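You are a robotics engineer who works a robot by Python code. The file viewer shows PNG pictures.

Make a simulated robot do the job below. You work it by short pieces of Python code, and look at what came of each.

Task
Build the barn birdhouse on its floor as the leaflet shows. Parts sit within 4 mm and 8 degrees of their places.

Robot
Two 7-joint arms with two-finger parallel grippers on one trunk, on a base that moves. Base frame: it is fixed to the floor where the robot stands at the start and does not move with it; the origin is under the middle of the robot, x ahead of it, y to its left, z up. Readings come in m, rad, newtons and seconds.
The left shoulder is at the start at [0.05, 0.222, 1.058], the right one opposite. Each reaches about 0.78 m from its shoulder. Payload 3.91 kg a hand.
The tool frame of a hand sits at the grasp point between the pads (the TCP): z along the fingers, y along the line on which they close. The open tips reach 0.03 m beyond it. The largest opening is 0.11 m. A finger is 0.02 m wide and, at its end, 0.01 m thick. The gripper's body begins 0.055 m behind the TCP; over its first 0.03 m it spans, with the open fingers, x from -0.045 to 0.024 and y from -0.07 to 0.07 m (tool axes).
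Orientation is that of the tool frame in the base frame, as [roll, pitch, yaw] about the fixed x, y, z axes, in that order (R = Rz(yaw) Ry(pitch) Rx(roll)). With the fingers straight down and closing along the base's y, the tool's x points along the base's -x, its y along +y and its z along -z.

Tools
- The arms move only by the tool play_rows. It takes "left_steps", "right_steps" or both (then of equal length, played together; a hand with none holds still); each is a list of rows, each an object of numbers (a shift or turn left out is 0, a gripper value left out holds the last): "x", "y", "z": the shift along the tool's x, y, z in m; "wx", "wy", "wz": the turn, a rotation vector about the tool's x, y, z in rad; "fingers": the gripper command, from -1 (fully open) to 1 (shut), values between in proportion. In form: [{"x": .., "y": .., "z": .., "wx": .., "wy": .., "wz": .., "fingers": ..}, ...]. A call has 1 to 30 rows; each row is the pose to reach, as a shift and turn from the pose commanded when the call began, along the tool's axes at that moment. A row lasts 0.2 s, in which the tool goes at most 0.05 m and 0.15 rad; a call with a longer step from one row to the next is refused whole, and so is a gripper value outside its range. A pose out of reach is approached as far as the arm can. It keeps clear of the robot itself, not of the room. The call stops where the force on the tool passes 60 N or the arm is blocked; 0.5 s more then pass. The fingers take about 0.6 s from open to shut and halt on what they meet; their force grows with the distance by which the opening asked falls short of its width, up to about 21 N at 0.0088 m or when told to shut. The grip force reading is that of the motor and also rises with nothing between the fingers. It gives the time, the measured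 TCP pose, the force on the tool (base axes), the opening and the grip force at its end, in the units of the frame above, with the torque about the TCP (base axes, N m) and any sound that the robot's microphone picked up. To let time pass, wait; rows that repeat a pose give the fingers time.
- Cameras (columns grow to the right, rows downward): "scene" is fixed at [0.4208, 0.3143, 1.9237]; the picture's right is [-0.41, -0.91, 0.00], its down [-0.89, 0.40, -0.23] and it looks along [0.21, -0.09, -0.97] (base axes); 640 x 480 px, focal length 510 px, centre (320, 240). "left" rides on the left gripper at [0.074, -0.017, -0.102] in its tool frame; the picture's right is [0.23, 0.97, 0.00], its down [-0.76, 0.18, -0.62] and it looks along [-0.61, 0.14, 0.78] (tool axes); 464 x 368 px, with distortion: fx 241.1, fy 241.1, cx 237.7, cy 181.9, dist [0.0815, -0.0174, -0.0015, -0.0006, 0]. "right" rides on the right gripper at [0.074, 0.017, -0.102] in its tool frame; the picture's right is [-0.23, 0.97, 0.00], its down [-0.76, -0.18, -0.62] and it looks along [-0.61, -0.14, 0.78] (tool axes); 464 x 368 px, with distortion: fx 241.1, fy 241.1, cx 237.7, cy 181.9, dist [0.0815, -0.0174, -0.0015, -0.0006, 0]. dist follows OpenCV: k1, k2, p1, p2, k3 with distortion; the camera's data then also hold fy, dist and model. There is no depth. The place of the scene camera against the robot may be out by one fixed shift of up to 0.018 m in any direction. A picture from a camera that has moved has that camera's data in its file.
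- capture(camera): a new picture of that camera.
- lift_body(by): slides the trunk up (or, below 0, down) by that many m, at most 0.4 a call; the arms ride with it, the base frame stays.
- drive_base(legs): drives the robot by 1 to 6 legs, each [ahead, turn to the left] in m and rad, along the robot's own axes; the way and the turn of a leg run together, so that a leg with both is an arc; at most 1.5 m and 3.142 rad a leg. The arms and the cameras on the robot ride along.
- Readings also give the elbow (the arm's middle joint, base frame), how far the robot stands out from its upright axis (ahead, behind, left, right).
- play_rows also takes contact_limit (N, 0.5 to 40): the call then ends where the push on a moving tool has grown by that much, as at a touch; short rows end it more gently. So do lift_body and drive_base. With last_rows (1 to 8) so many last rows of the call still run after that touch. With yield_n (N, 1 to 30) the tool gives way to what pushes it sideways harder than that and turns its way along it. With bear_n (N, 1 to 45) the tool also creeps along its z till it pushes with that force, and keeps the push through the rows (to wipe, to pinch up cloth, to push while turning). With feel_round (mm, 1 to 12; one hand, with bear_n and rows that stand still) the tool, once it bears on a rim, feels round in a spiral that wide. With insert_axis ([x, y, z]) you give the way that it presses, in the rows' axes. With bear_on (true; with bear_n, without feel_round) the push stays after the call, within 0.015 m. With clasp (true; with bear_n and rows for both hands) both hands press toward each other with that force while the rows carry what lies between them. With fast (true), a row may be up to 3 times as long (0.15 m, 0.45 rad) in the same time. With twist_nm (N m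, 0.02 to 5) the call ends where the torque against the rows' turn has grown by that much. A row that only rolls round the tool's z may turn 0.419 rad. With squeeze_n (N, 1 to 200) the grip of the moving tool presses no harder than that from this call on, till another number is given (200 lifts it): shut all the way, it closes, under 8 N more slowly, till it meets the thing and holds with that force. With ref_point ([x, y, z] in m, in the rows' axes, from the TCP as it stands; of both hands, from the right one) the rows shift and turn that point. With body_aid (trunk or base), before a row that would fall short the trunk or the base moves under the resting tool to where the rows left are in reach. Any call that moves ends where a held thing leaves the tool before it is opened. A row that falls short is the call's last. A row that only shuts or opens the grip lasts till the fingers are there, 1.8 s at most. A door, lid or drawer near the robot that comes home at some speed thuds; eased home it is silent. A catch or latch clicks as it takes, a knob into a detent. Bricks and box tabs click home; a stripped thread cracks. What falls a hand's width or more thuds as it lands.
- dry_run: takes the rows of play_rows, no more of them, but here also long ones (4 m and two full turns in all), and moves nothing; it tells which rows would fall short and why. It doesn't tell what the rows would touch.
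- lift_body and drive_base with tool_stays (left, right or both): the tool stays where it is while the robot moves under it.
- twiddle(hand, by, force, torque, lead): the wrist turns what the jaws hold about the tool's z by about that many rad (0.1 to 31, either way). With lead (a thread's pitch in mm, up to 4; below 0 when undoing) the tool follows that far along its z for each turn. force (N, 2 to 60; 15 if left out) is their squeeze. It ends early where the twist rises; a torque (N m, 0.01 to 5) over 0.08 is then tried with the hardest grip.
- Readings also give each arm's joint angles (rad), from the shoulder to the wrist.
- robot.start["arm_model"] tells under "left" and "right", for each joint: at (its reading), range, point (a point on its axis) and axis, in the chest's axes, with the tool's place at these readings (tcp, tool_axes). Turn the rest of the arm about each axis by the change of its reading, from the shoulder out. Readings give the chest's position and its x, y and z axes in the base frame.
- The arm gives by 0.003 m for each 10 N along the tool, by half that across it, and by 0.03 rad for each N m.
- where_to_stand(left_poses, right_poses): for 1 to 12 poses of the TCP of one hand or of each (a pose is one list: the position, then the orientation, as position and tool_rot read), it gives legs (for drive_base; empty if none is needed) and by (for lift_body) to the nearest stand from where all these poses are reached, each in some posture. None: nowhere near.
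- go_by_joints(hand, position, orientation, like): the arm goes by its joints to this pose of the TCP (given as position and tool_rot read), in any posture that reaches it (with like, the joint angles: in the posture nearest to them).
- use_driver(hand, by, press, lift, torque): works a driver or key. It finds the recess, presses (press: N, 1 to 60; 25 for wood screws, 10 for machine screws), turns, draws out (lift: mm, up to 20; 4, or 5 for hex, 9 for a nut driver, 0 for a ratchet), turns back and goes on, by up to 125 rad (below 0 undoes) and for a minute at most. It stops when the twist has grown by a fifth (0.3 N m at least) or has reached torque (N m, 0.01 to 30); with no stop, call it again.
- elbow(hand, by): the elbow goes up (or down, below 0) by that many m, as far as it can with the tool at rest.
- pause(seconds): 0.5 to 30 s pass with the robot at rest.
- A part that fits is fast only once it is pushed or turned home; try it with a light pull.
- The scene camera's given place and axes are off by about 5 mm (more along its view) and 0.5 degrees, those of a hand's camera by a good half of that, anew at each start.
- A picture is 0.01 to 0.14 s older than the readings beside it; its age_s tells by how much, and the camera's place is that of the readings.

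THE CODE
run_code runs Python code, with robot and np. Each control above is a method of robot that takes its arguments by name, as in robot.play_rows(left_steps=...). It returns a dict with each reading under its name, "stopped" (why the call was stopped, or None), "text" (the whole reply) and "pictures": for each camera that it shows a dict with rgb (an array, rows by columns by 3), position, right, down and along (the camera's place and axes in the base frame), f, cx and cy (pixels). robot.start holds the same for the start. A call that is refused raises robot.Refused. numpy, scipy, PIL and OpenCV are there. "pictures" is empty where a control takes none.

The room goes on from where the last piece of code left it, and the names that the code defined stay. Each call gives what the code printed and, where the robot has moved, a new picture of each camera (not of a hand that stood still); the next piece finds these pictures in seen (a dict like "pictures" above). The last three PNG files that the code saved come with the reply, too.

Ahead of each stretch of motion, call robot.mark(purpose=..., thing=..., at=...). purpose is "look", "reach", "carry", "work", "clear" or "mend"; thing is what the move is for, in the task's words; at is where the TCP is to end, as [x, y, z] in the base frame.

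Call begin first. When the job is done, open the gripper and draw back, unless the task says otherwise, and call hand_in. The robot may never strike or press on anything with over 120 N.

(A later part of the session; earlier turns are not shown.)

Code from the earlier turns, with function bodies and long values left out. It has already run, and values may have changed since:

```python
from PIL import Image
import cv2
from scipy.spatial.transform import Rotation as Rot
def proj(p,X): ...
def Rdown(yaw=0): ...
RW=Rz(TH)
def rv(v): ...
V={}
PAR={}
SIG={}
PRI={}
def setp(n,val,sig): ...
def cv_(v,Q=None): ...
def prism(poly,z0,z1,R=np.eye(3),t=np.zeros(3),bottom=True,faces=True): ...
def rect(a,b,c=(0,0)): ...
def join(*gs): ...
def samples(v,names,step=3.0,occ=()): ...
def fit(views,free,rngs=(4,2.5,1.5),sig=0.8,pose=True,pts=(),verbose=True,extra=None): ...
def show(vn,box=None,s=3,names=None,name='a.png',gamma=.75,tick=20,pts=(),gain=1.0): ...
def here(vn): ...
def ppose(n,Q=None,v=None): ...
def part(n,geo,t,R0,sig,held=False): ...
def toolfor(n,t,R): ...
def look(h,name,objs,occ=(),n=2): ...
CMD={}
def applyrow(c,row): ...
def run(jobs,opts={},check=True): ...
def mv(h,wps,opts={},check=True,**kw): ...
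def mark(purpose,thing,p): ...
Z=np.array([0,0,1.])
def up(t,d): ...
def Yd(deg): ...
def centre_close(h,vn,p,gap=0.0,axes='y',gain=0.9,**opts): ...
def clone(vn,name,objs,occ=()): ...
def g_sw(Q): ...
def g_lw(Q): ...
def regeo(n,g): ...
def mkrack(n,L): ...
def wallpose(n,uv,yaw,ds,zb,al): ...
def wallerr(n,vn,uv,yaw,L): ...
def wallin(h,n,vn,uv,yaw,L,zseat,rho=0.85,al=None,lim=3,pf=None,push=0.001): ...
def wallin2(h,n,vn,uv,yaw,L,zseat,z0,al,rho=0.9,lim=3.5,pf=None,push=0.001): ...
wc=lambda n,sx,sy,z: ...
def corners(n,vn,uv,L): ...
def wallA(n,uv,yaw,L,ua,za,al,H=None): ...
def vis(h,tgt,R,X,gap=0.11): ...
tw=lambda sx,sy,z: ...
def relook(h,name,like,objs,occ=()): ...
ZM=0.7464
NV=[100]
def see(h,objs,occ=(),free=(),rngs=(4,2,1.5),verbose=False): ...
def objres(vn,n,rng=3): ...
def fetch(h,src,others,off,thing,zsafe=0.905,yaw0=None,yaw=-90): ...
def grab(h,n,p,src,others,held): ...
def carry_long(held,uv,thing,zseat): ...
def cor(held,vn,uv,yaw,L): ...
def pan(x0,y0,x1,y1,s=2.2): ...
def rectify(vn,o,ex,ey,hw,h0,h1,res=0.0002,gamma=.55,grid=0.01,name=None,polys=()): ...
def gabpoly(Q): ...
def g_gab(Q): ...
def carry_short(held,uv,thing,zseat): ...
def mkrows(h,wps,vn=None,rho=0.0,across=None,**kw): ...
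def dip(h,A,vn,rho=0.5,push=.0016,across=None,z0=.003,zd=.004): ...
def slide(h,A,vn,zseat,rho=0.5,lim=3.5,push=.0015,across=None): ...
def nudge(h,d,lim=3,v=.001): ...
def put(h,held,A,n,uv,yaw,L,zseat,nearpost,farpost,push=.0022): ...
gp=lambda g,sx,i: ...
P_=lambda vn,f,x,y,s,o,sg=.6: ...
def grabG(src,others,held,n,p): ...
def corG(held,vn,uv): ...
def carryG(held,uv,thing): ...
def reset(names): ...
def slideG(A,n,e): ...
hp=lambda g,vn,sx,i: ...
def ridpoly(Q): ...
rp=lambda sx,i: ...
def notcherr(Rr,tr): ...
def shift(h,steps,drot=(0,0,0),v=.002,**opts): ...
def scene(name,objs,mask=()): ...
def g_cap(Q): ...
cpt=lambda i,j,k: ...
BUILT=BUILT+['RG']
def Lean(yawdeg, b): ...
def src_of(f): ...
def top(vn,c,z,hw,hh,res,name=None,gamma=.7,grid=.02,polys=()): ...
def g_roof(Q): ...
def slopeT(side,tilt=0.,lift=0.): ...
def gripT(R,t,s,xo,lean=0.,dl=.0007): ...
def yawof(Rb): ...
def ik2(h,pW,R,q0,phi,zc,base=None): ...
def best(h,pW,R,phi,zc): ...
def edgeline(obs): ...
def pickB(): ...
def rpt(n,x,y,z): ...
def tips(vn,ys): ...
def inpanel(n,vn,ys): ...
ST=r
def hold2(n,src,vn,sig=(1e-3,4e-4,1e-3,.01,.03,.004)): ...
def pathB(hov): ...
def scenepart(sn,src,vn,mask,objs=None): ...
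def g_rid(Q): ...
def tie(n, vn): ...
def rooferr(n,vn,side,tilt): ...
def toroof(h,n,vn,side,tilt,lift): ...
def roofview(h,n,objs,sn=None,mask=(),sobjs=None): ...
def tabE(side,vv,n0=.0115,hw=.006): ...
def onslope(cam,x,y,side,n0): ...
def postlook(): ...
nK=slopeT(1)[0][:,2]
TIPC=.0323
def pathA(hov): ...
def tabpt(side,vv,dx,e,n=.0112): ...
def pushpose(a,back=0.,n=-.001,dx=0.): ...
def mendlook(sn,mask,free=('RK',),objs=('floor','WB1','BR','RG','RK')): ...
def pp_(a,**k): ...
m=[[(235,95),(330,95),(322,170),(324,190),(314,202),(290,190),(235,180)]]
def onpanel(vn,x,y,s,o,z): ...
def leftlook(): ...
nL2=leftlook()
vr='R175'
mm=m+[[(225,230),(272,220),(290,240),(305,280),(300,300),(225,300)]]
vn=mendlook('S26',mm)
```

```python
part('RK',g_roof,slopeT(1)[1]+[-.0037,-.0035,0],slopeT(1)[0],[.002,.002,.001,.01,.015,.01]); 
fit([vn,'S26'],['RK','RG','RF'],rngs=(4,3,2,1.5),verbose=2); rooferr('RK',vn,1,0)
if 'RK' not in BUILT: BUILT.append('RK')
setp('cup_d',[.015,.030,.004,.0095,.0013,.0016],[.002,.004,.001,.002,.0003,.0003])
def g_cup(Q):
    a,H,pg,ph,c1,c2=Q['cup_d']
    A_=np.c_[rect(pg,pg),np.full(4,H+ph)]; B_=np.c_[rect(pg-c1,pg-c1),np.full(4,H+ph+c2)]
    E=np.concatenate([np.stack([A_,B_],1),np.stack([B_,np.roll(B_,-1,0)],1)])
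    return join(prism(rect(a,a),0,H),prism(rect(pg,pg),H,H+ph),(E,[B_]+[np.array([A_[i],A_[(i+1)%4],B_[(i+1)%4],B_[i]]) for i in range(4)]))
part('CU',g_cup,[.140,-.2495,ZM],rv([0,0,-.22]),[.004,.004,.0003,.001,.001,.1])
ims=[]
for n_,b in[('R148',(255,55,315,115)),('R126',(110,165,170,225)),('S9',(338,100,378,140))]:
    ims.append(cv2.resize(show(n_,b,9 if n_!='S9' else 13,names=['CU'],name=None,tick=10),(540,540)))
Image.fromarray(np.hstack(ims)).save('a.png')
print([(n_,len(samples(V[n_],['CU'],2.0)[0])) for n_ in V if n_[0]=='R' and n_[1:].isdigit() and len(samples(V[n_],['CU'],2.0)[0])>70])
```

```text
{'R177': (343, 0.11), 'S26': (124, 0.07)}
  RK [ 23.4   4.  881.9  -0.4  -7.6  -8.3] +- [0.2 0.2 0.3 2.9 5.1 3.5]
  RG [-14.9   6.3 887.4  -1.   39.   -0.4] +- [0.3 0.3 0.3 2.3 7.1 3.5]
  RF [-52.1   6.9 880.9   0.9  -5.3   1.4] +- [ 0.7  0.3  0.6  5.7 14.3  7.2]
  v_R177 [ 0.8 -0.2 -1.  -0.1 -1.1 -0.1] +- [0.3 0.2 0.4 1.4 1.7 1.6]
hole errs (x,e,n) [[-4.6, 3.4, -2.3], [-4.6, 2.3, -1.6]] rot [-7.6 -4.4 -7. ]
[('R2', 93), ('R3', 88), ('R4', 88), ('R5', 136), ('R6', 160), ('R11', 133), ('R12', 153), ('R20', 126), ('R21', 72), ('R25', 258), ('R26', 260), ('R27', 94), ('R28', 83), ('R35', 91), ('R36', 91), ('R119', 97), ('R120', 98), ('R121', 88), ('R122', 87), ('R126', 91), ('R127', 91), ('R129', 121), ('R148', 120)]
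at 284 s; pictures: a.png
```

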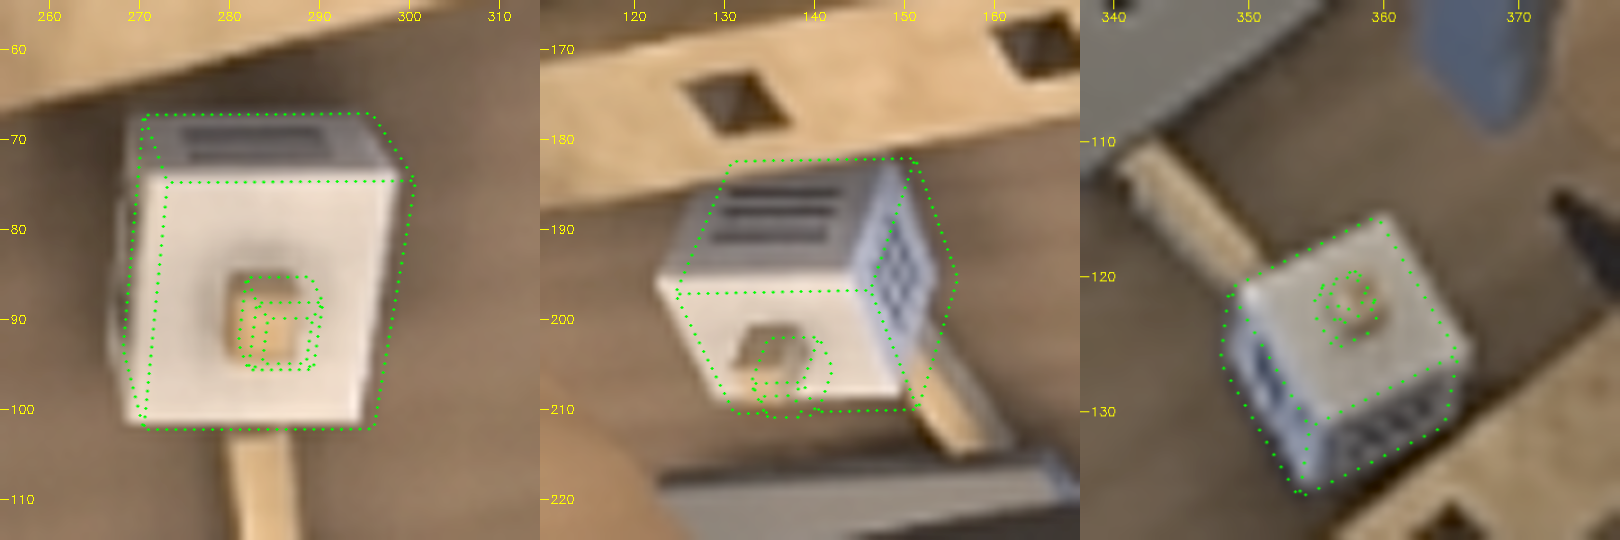

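```python
CV=[]
for n_ in['R148','R126','R25','R27','R129']:
    clone(n_,n_+'c',['CU']); SIG['v_'+n_+'c'][:]=[4e-4]*3+[1.5e-3]*3; CV.append(n_+'c')
clone('S16','S16c',['CU']); V['S16c']['mask']=[]
PAR['CU'][:2]=[.1392,-.2512]
fit(CV+['S16c'],['CU','cup_d'],rngs=(3,2,1.5,1.5),verbose=2)
print('yaw',np.degrees(Rot.from_matrix(ppose('CU')[0]).as_rotvec()[2]))
q=proj(cv_(V['R25c']),ppose('CU')[1]+[0,0,.02])[0]
ims=[cv2.resize(show(n_,b,9,names=['CU'],name=None,tick=10),(540,540)) for n_,b in[('R148c',(255,55,315,115)),('R126c',(110,165,170,225)),('R25c',(q[0]-45,q[1]-45,q[0]+45,q[1]+45))]]
Image.fromarray(np.hstack(ims)).save('a.png')
```

```text
{'R148c': (70, 0.17), 'R126c': (59, 0.18), 'R25c': (229, 0.12), 'R27c': (68, 0.13), 'R129c': (69, 0.17), 'S16c': (33, 0.3)}
  CU [ 139.5 -252.4  746.3   -0.1   -0.2    9.5] +- [0.2 0.2 0.3 1.  1.  2.9]
  cup_d [15.1 27.7  4.   9.6  1.2  1.6] +- [0.  0.1 0.  0.1 0.1 0.2]
  v_R148c [-0.2  0.5 -0.3 -1.1 -0.   0.2] +- [0.3 0.3 0.4 1.3 1.3 1.5]
  v_R126c [-0.8 -0.2 -0.5 -0.4 -0.1  1.5] +- [0.3 0.3 0.3 1.2 1.3 1.2]
  v_R25c [ 0.   0.4 -1.1  0.7  0.3 -0.3] +- [0.2 0.3 0.3 1.4 1.3 1.4]
  v_R27c [-0.6 -0.4  0.7  0.2 -0.5  0.6] +- [0.4 0.4 0.4 1.  1.3 1. ]
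  v_R129c [-0.6  0.7 -0.3  1.7  1.8  0.8] +- [0.3 0.3 0.4 1.3 1.3 1.5]
yaw -12.05910396281688
at 284 s; pictures: a.png
```

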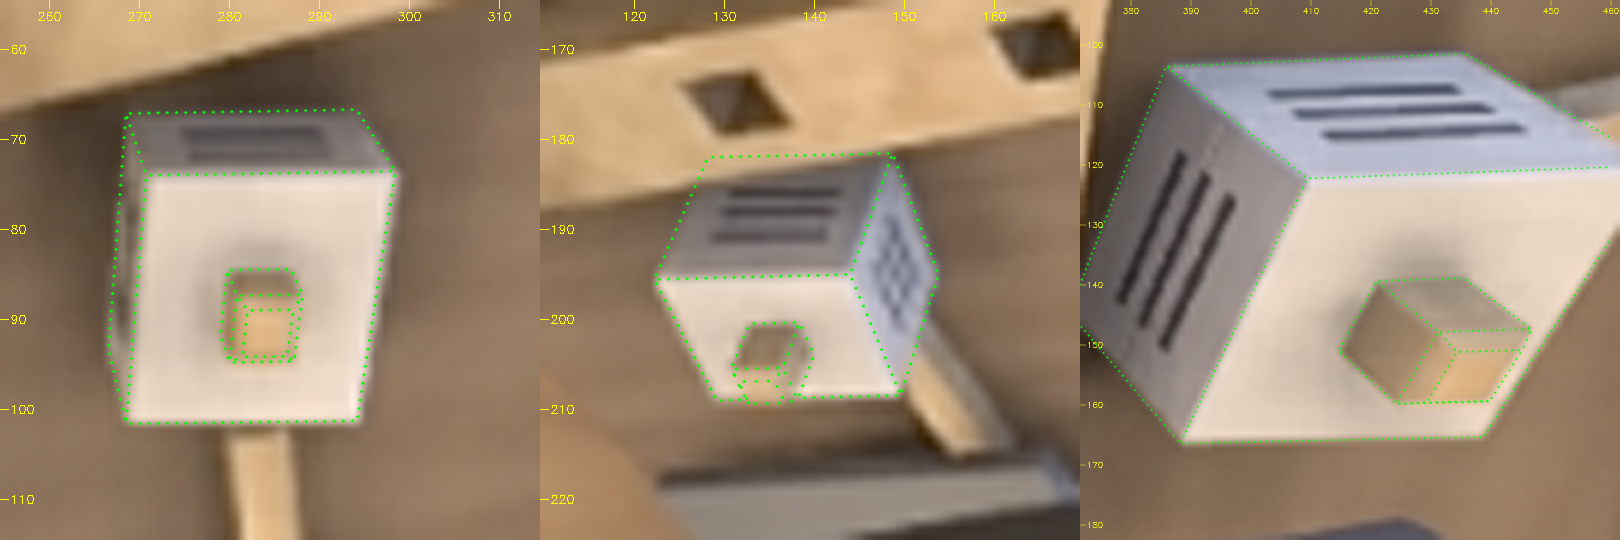

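```python
Rc_,tc_=ppose('CU'); ycu=np.degrees(Rot.from_matrix(Rc_).as_rotvec()[2]); RCu=Rdown(np.radians(ycu-90)); pCu=np.array([tc_[0],tc_[1],.7655+TIPC])
mark('reach','cupola',pCu)
c,Rc=CMD['right']; eK=slopeT(1)[0][:,1]
jr=mkrows('right',[(c-eK*.012+nK*.006,RW@Rc),(c+[.04,-.03,.015],RW@rv([0,-.12,0])@Rc,.02),(up(pCu,.075)+[0,.015,0],RCu,.040),(up(pCu,.026),RCu,.040)],v=[.008,.025,.04,.02],rad=[.006,.03,.025])
cl,Rl=CMD['left']
jl=mkrows('left',[(cl+[0,.02,.002],RW@Rl),(np.array([-.07,.225,.935]),RW@Rl)],v=[.01,.03],rad=.015)
for row,g in zip(*jr):
    p,R=applyrow(CMD['right'],row); print(p.round(3),(p+R@[0,-g/2-.01,TIPC]).round(3),round(g,3))
run({'right':jr,'left':jl})
vn=see('right',['CU'],verbose=True); nU1=vn; t_,R_=here(vn); print((pCu-t_)*1000)
show(vn,(120,20,360,200),4.5,name='a.png')
NV[0]+=1; nL3='L%d'%NV[0]; look('left',nL3,BUILT,n=8); show(nL3,(0,0,260,200),4.4,name='b.png',gamma=.5);
```

```text
[ 0.096 -0.063  0.875] [ 0.065 -0.064  0.858] 0.012
[ 0.104 -0.064  0.874] [ 0.072 -0.064  0.857] 0.012
[ 0.12  -0.08   0.883] [ 0.087 -0.08   0.865] 0.016
[ 0.13  -0.102  0.888] [ 0.097 -0.102  0.868] 0.021
[ 0.134 -0.135  0.885] [ 0.101 -0.134  0.863] 0.026
[ 0.136 -0.17   0.881] [ 0.104 -0.167  0.855] 0.031
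[ 0.138 -0.205  0.877] [ 0.107 -0.2    0.848] 0.036
[ 0.139 -0.234  0.867] [ 0.11  -0.228  0.834] 0.04
[ 0.14  -0.244  0.85 ] [ 0.11  -0.238  0.818] 0.04
[ 0.14  -0.25   0.831] [ 0.11  -0.244  0.799] 0.04
[ 0.14  -0.252  0.824] [ 0.11  -0.246  0.792] 0.04
right t 286.1 W [ 139.3 -253.2  822.7] yaw -101.9 F [-0.1  0.9  0.1] gap 0.0399 0.1 q [ 1.74  1.31 -2.    1.56 -1.53  1.31 -0.69]
left t 286.1 W [-67.7 224.  936. ] yaw -0.0 F [ 0.  -0.2 -0.7] gap 0.0416 21.4 q [ 1.67  0.56 -1.56  1.95  1.43 -1.44  0.98]
   err [-0.3 -0.7 -1.1] [-4.2 -0.7  2.7] rows 11
   err [ 2.3 -1.   1. ] [ 5.3 -2.3  1.3] rows 11
{'R178': (127, 0.11)}
  v_R178 [ 0.5  0.9  0.2  0.2 -0.   0.4] +- [0.1 0.2 0.3 1.  1.  1. ]
[ -0.6069   0.4408 -25.3523]
at 286 s; pictures: scene, right, left, a.png, b.png
```

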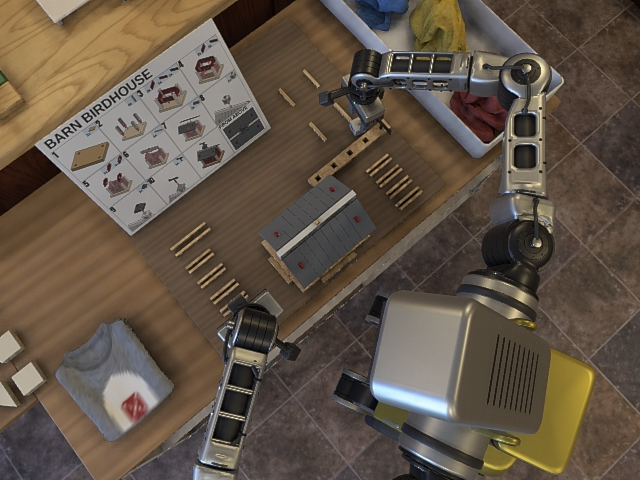

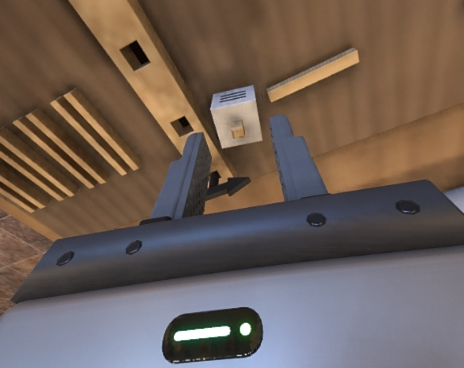

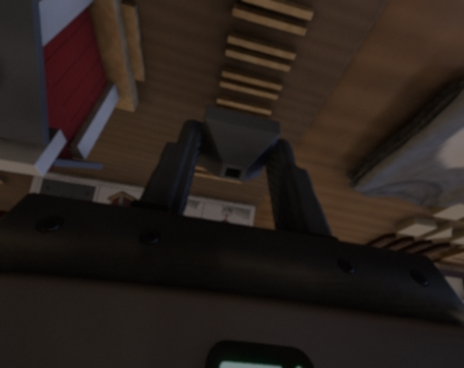

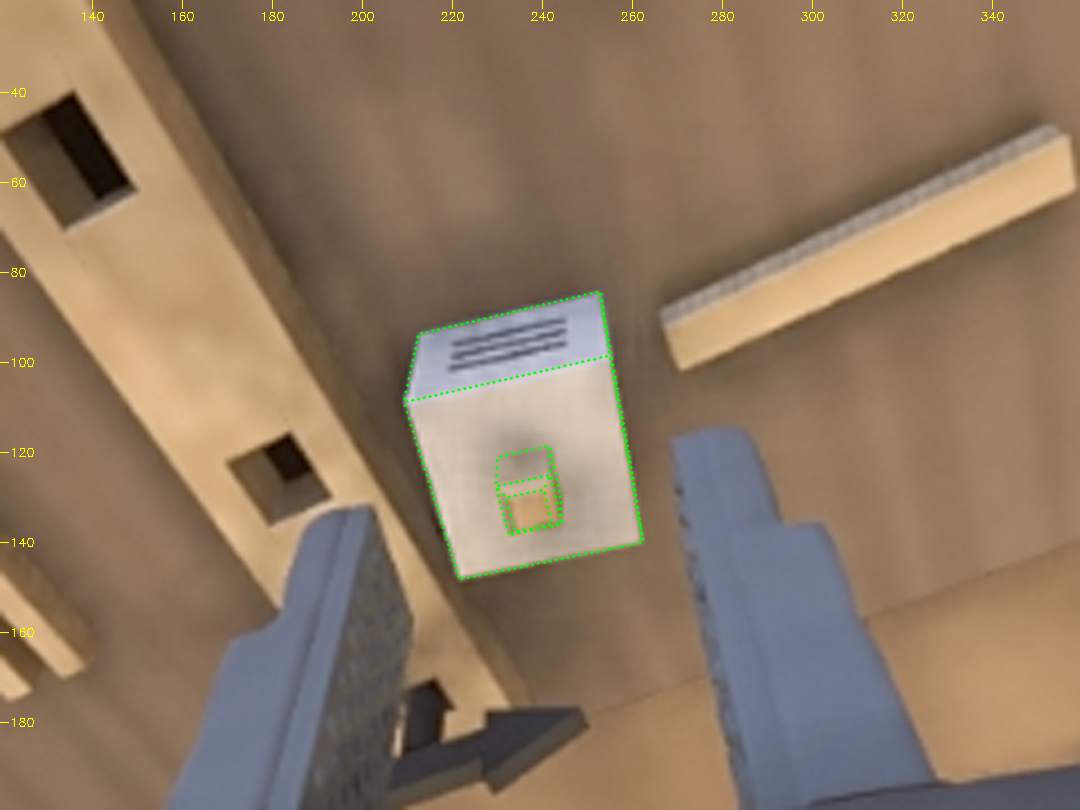

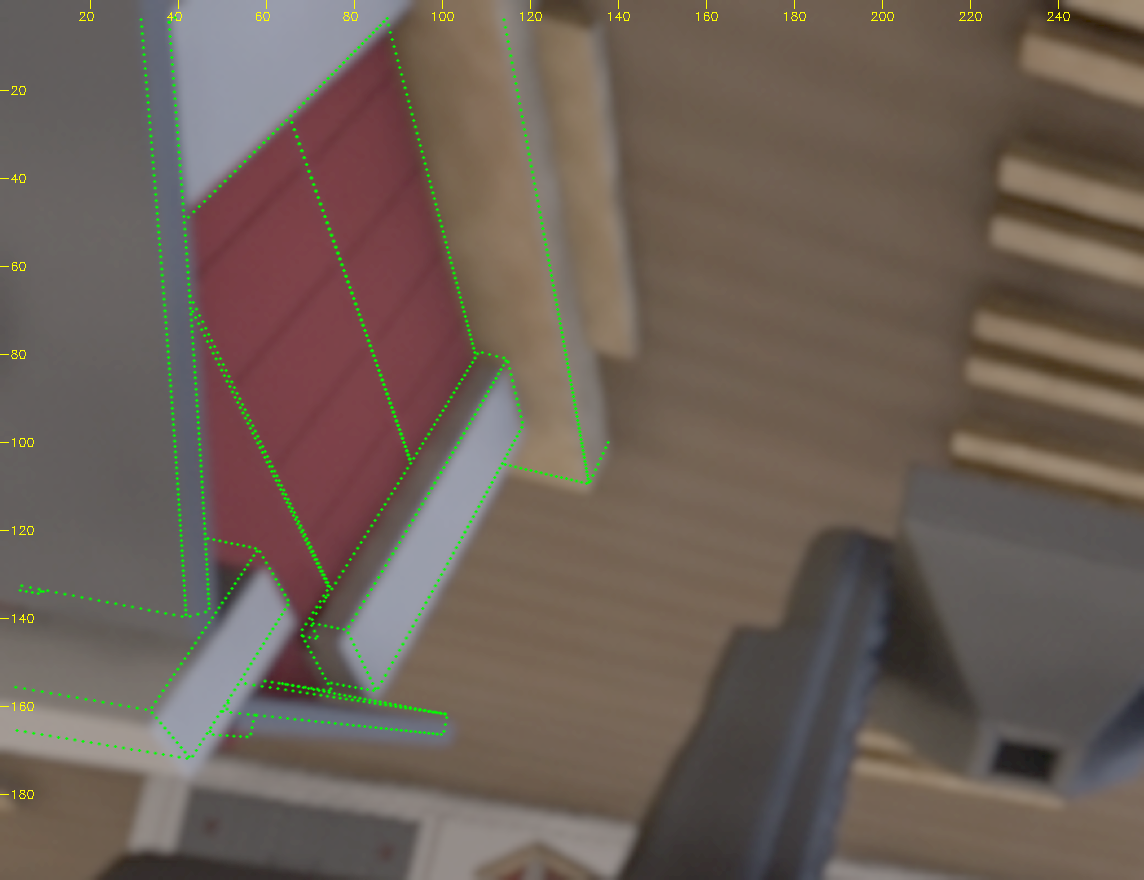

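```python
c,Rc=CMD['right']; t_,R_=here(vn); d=pCu-t_; Rn=RW@((RW.T@RCu)@R_.T@Rc)
mv('right',[],pre=[(c+d+Z*.017,Rn,None),(c+d+Z*.008,Rn,None),(c+d+Z*.002,Rn,None),(c+d,Rn,None)],opts=dict(contact_limit=3))
vn=see('right',['CU'],verbose=False); nU2=vn; t_,R_=here(vn); print(objres(vn,'CU'),(R_.T@(pCu-t_)*1000).round(1))
if abs((pCu-t_)[2])<.0025 and objres(vn,'CU')[1]<.3 and not ST['stopped']:
    centre_close('right',vn,pCu)
    vn=see('right',['CU'],free=[],verbose=False); hold2('HU','CU',vn,sig=(1e-3,5e-4,1e-3,.004,.02,.004)); V[vn]['objs']=['HU']; fit([vn],['HU'],rngs=(2,1.5)); nU3=vn
    show(vn,(150,60,330,210),5,name='a.png')
scene('S27',['floor','RG','RF','RK']); V['S27']['occ']=['GL','GR']
setp('v_'+nL3,[0,-.001,-.002,0,0,0],[.002]*3+[.002]*3); V[nL3]['objs']=['floor','BL','FL','RG','RF','RK','WL1']; V[nL3]['occ']=['GL','WL2']
SIG['FL'][:]=[.003,.002,.0003,.02,.03,.02]
for k in('RG','RF','RK'): PRI[k]=PAR[k].copy(); SIG[k][:]=[.002,.002,.0005,.005,.01,.01]
PRI['RG'][4]=0; PRI['RG'][0]=-.0137
fit([nL3,'S27'],['RG','RF','RK','FL'],rngs=(5,3,2,1.5),verbose=2)
show(nL3,(0,0,260,200),4.4,name='b.png',gamma=.5); show('S27',(245,160,380,300),7,name='c.png');
```

```text
right t 287.6 W [ 138.3 -252.1  798.5] yaw -102.0 F [0.3 0.2 0.8] gap 0.0399 0.0 q [ 1.68  1.3  -2.01  1.54 -1.52  1.23 -0.7 ]
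   err [-0.6 -0.1  0.1] [ 4.3 -2.1  4. ] rows 4
(181, 0.16) [0.6 0.8 0.1]
right t 288.3 W [ 138.5 -253.5  798.4] yaw -102.0 F [0.  0.  0.1] gap 0.0289 20.7 q [ 1.68  1.3  -2.01  1.54 -1.52  1.23 -0.7 ]
   err [-1.1 -1.4 -0. ] [ 4.3 -2.1  4. ] rows 2
{'R181': (114, 0.15)}
  HU [-0.1 -0.2 51.4  0.3  7.3 -0.2] +- [0.2 0.1 0.3 3.2 3.8 3.4]
  v_R181 [-0. -0. -0. -0.  0. -0.] +- [0.7 0.7 0.7 1.  1.  1. ]
{'L179': (505, 0.27), 'S27': (177, 0.16)}
  RG [-14.5   8.1 887.5   1.6 -10.1  11.4] +- [0.6 0.4 0.4 3.6 6.6 4.6]
  RF [-51.7   7.8 880.5  -2.    8.4   2.8] +- [0.4 0.2 0.4 3.4 6.  3.1]
  RK [ 24.    5.  881.5  -1.9  -1.3   1.4] +- [0.3 0.2 0.4 3.8 4.3 4.1]
  FL [-62.   82.5 861.1  14.3 -25.9   2.5] +- [ 1.6  1.7  0.3 17.  16.2 20. ]
  v_L179 [ 1.  -1.8 -4.3  0.9  0.5 -0.6] +- [0.7 0.5 0.5 1.5 1.6 1.6]
at 288 s; pictures: scene, right, a.png, b.png, c.png
```

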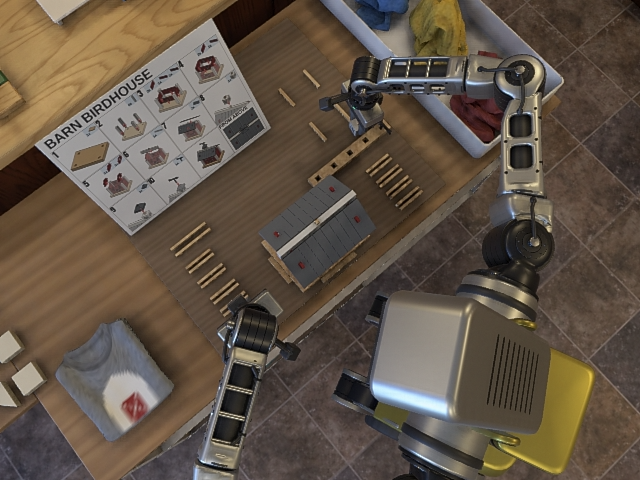

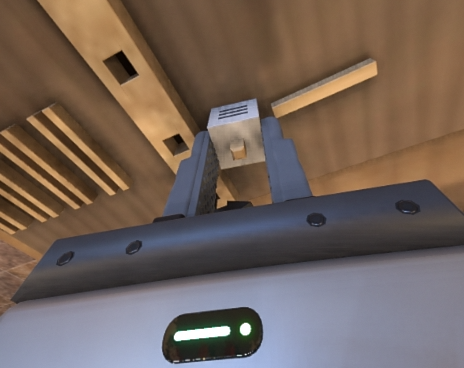

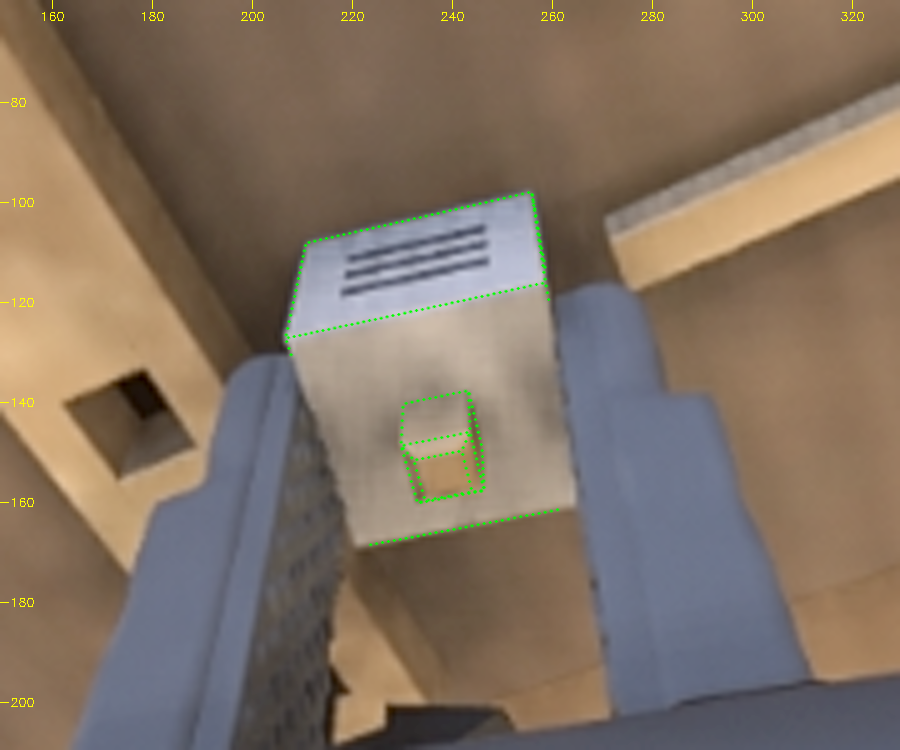

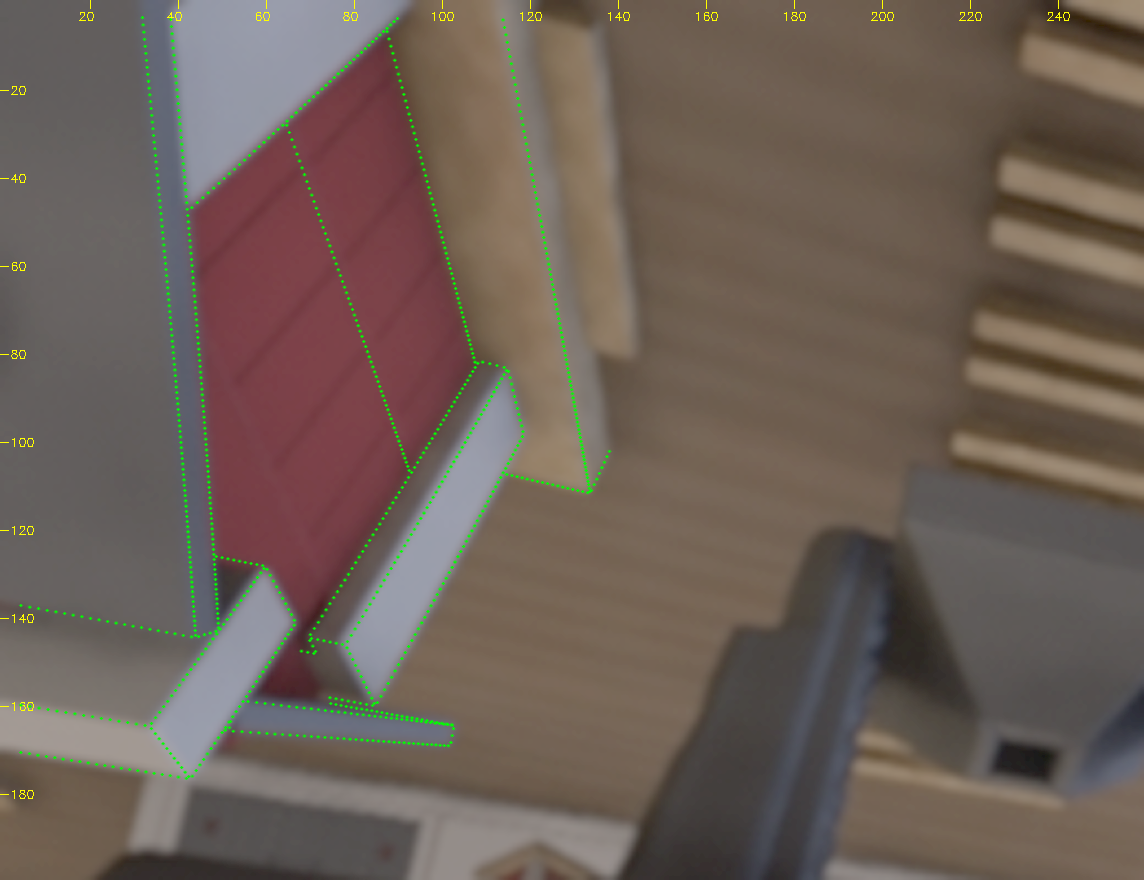

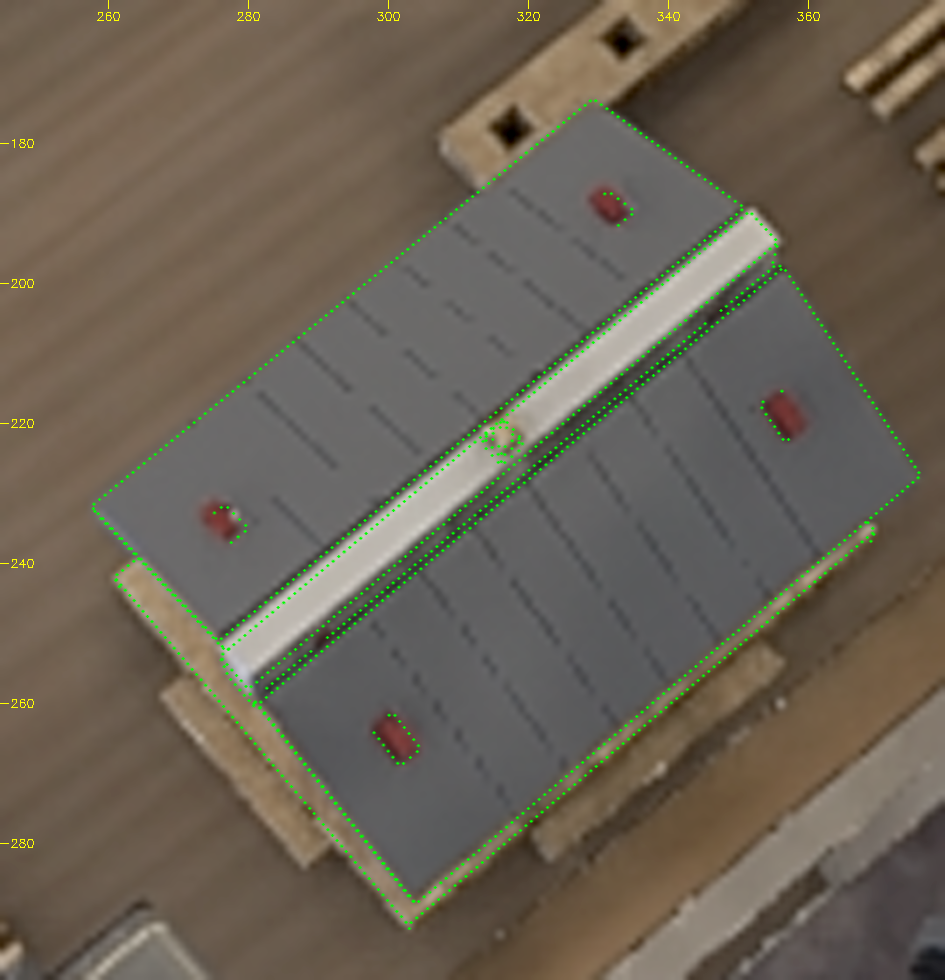

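```python
ZRT=.9194; ZPT=ZRT+.011
pk=np.array([-.0140,.0075,ZRT]); RU=rv([0,0,PAR['floor'][3]])
pU,RUt=toolfor('HU',pk,RU); print(pU,yawof(RUt))
mark('carry','cupola',pU)
c,Rc=CMD['right']
job=mkrows('right',[(up(c,.05)+[0,.005,0],RW@Rc),(np.array([.09,-.16,1.02]),RUt),(up(pU,.06),RUt),(up(pU,.036),RUt)],v=[.025,.04,.04,.012],rad=[.02,.06,.018])
for row in job[0]: print(applyrow(CMD['right'],row)[0].round(3),end=' ')
run({'right':job})
NV[0]+=1; vn='R%d'%NV[0]; look('right',vn,['RG','RF','RK','HU'],n=4); setp('v_'+vn,np.zeros(6),[.002]*3+[.002]*3); nU4=vn
show(vn,(60,0,400,230),3.4,name='a.png');
```

```text
[-0.0138  0.0075  0.9708] -89.83095698021303
[ 0.14  -0.251  0.813] [ 0.139 -0.248  0.837] [ 0.134 -0.238  0.866] [ 0.125 -0.221  0.899] [ 0.115 -0.204  0.933] [ 0.106 -0.188  0.965] [ 0.094 -0.168  0.996] [ 0.077 -0.14   1.016] [ 0.058 -0.108  1.023] [ 0.038 -0.075  1.025] [ 0.017 -0.043  1.028] [-0.003 -0.01   1.03 ] [-0.013  0.007  1.023] [-0.014  0.008  1.011] [-0.014  0.008  1.007] right t 291.7 W [ -13.9    7.1 1006.8] yaw -89.8 F [-0.4 -1.1 -0.2] gap 0.0289 21.0 q [ 2.1   0.76 -1.79  1.94 -1.17  1.58  0.  ]
   err [-0.1 -0.5 -0. ] [-1.3 -3.3  0.3] rows 15
at 292 s; pictures: scene, right, a.png
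```

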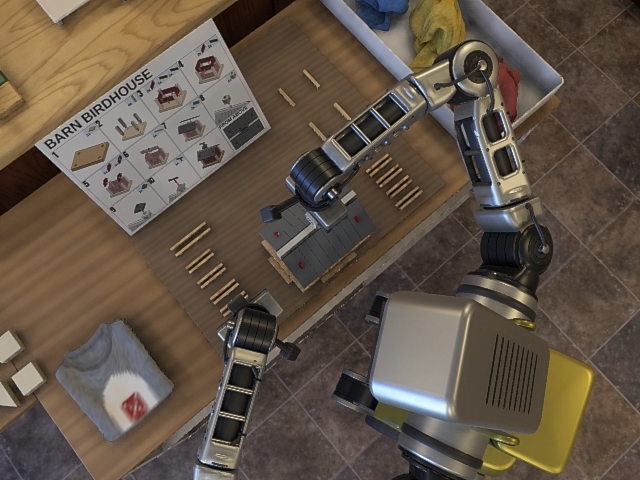

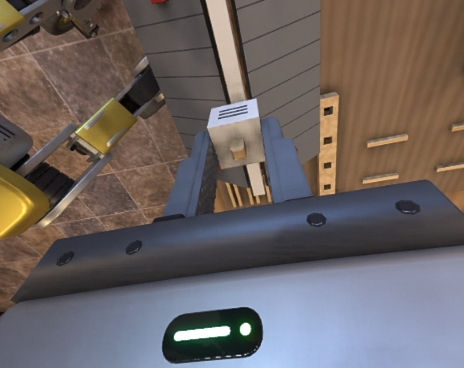

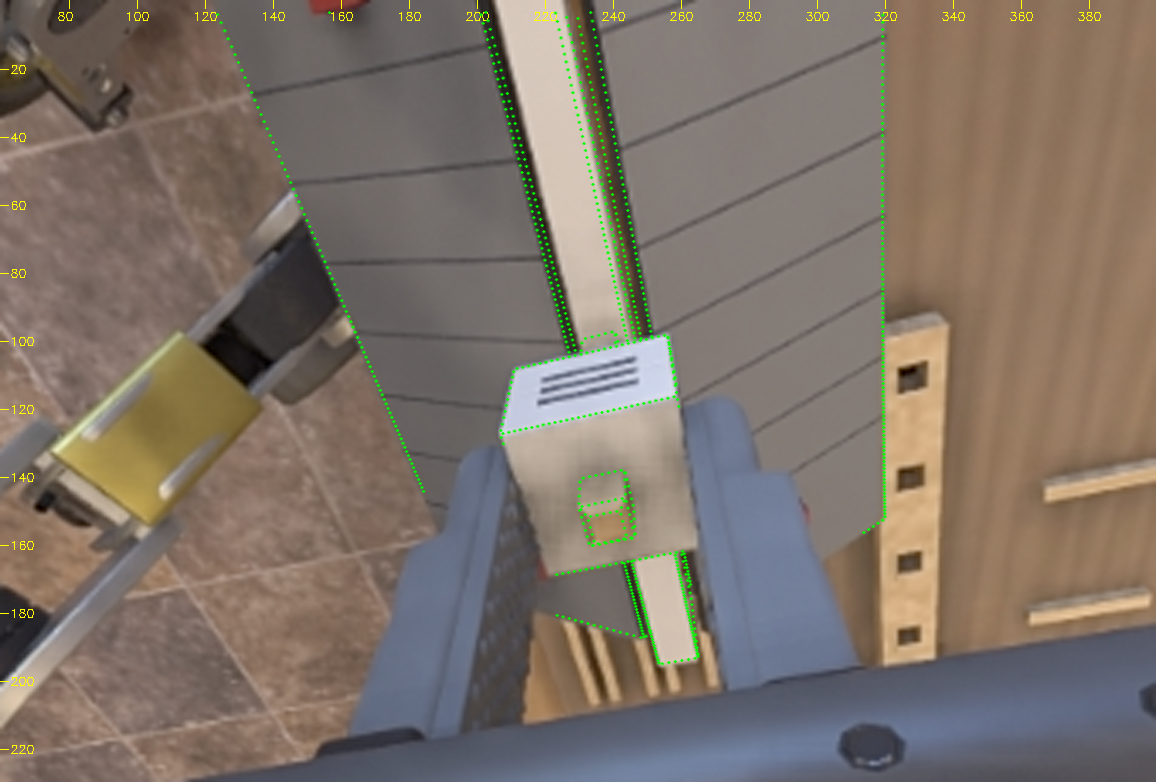

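```python
setp('RG',[-.0138,.0075,.8877,0,0,0],[.001,.001,.0003,.002,.015,.008])
for k in('RF','RK'): PRI[k]=PAR[k].copy(); SIG[k][:]=[.001,.0007,.0004,.003,.008,.005]
setp('v_'+vn,[0,.0003,-.0003,0,0,0],[.001,.001,.0007]+[.0015]*3)
fit([vn,'S27'],['RG','RF','RK','HU'],rngs=(3,2,1.5),verbose=2)
def pegerr(h,vn,base='RG',H=None):
    R,t=ppose(base); H=H or PAR['rid'][2]; pk=t+R@[0,0,H+.009]; Rh,th_=ppose(h,PAR,V[vn])
    print('offset',((th_-pk)*1000).round(2),'rot',(Rot.from_matrix(Rh).as_rotvec()*1000).round(1),'base rot',(Rot.from_matrix(R).as_rotvec()*1000).round(1)); return th_-pk
e=pegerr('HU',vn)
a=show(vn,(210,80,270,120),12,name=None,gamma=1.3); b=show(vn,(210,80,270,120),12,name=None,names=[],gamma=1.6); Image.fromarray(np.vstack([a,b])).save('a.png')
show(vn,(225,150,285,205),12,name='b.png');
```

```text
{'R182': (461, 0.09), 'S27': (221, 0.14)}
  RG [-13.7   7.6 887.7   0.2   0.1  -1.1] +- [ 0.4  0.4  0.3  1.9 13.3  1.8]
  RF [-52.1   7.7 880.6  -2.    8.4  -1.1] +- [0.2 0.2 0.3 2.7 3.1 1.7]
  RK [ 24.4   4.9 881.4  -0.9   4.3  -1.3] +- [0.2 0.2 0.4 2.6 3.8 2.2]
  HU [-0.1 -0.2 51.6  0.1 16.2 -0.1] +- [0.2 0.1 0.3 3.3 3.9 3.4]
  v_R182 [-0.   0.2 -0.4 -0.1 -0.3  1. ] +- [0.2 0.3 0.4 1.4 1.4 1.2]
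offset [-0.53 -0.84 25.9 ] rot [ 9.7 -4.2  1.5] base rot [0.2 0.1 0.1]
at 292 s; pictures: a.png, b.png
```

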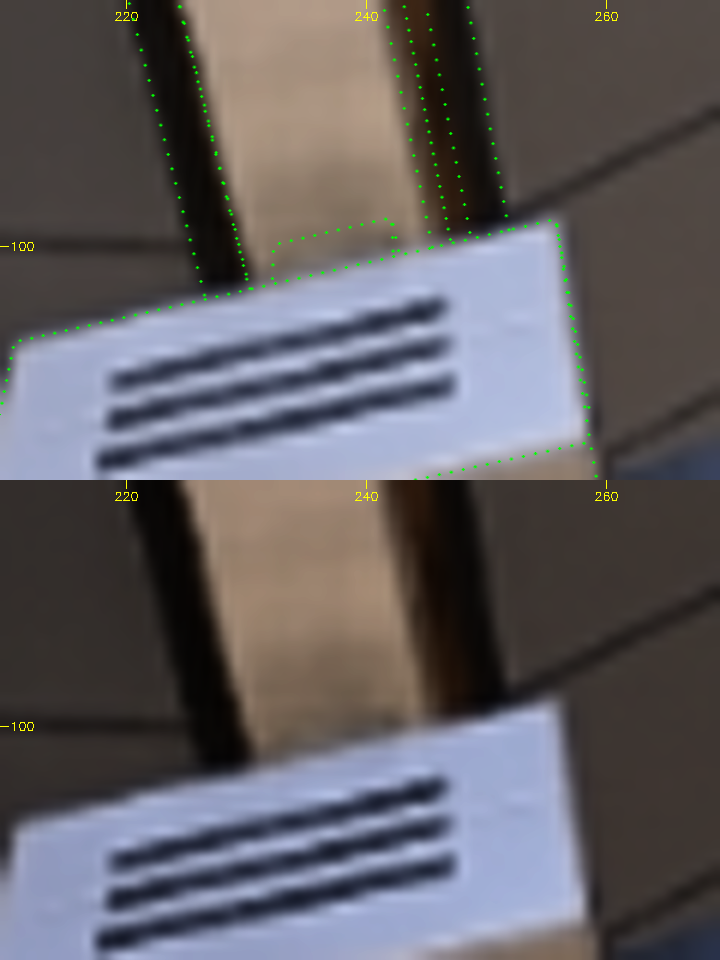

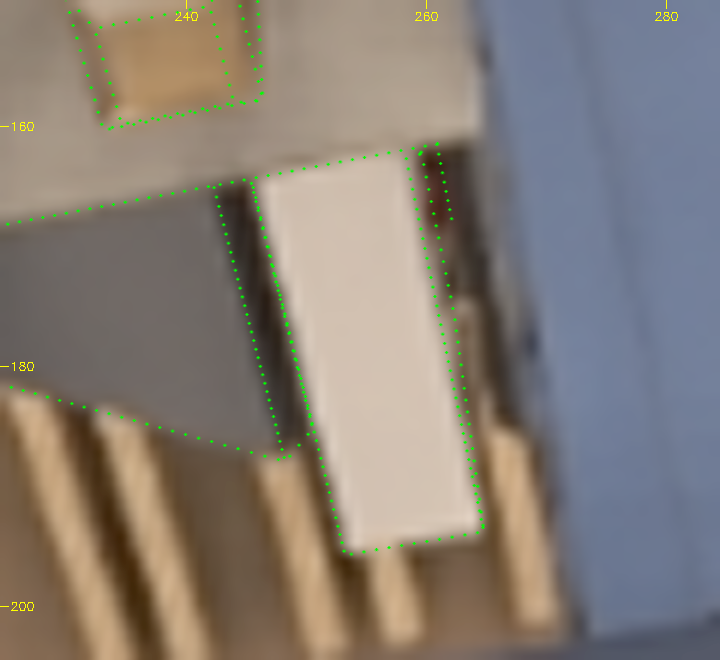

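```python
shift('right',[[.0004,.0003,-.014],[.0005,.0003,-.021]],v=.007)
def cuplook(free=('HU',)):
    NV[0]+=1; vn='R%d'%NV[0]; look('right',vn,['RG','RF','RK','HU'],n=4); setp('v_'+vn,[0,.0003,-.0003,0,0,0],[.001,.001,.0007]+[.0015]*3)
    fit([vn],list(free),rngs=(3,2,1.5),verbose=2); return vn
vn=cuplook(); nU5=vn
fit([nU4,vn,'S27'],['RG','RF','RK','HU'],rngs=(2,1.5),verbose=2); e=pegerr('HU',vn)
show(vn,(100,0,400,230),3.8,name='a.png');
```

```text
right t 292.9 W [-15.2   8.  985.7] yaw -89.8 F [ 0.5 -1.  -0.4] gap 0.0289 21.3 q [ 2.08  0.76 -1.83  1.96 -1.2   1.52  0.01]
   err [-1.9  0.1 -0.1] [-1.3 -3.3  0.3] rows 4
{'R183': (408, 0.12)}
  HU [-0.  -0.2 51.6  0.  15.3 -0.1] +- [0.2 0.1 0.3 3.2 4.  3.4]
  v_R183 [ 0.9 -0.5 -0.3 -0.4 -1.1  0.2] +- [0.1 0.2 0.2 1.3 1.  0.8]
{'R182': (460, 0.09), 'R183': (413, 0.1), 'S27': (220, 0.13)}
  RG [-13.7   7.5 887.6   0.3  -1.5  -0.6] +- [ 0.4  0.3  0.3  1.9 13.1  1.4]
  RF [-52.2   7.8 880.7  -2.6   8.5  -1. ] +- [0.2 0.2 0.3 2.5 2.3 1.4]
  RK [ 24.4   5.  881.3  -0.5   4.5  -1.5] +- [0.2 0.2 0.4 2.5 3.3 1.8]
  HU [-0.1 -0.2 51.7  0.1 16.6 -0.2] +- [0.1 0.1 0.2 2.9 2.8 3.1]
  v_R182 [-0.   0.3 -0.3 -0.   0.1  1. ] +- [0.2 0.3 0.3 1.4 1.2 1.1]
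  v_R183 [ 0.9 -0.5 -0.3 -0.2 -0.7  0.2] +- [0.2 0.2 0.3 1.4 1.2 1.1]
offset [-0.31 -0.55  4.76] rot [ 9.5 -3.9  1.6] base rot [ 0.3 -1.5  0.6]
at 293 s; pictures: scene, right, a.png
```

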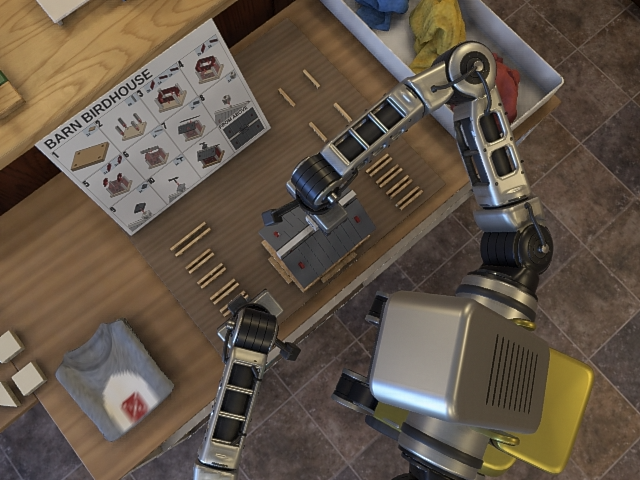

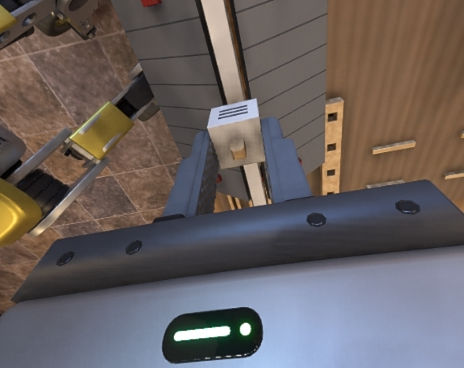

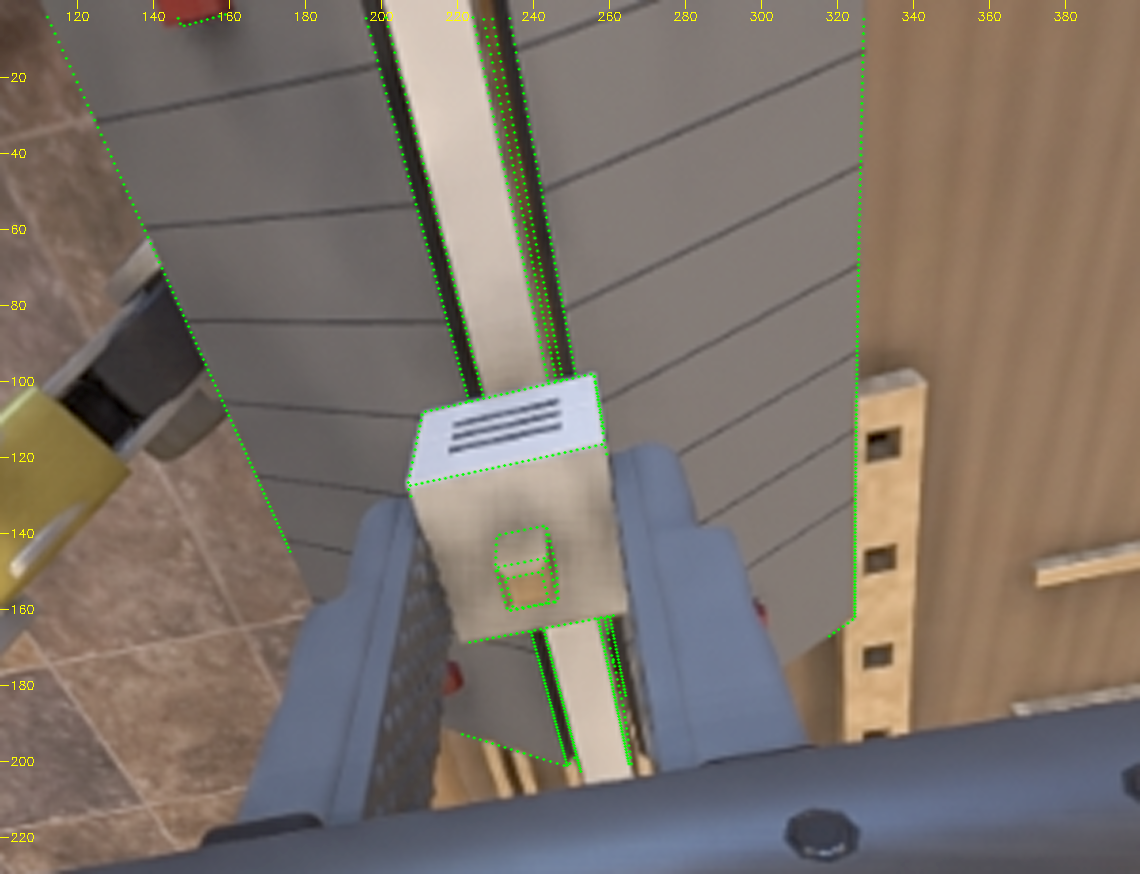

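```python
shift('right',[[.0003,.0004,-.003],[.0003,.0004,-.0128]],v=.002,contact_limit=3); print(ST['right_ft_torque'])
vn=cuplook(); e=pegerr('HU',vn)
show(vn,(100,0,400,230),3.8,name='a.png');
```

```text
right t 294.7 W [-12.9   9.  973.9] yaw -89.8 F [ 0.6  0.6 -1. ] gap 0.0289 20.9 q [ 2.05  0.76 -1.84  1.97 -1.23  1.5   0.01]
   err [0.  0.7 0.9] [-1.3 -3.3  0.3] rows 7
[0.0, 0.03, 0.02]
{'R184': (415, 0.2)}
  HU [-0.1 -0.2 51.6 -0.1 13.2  0.3] +- [0.2 0.1 0.3 3.2 4.  3.4]
  v_R184 [-0.3 -0.6 -1.2 -0.3 -1.3 -0.2] +- [0.1 0.2 0.2 1.3 1.  0.9]
offset [ 0.83 -0.53 -7.74] rot [ 6.2 -5.2  1.3] base rot [ 0.3 -1.5  0.6]
at 295 s; pictures: scene, right, a.png
```

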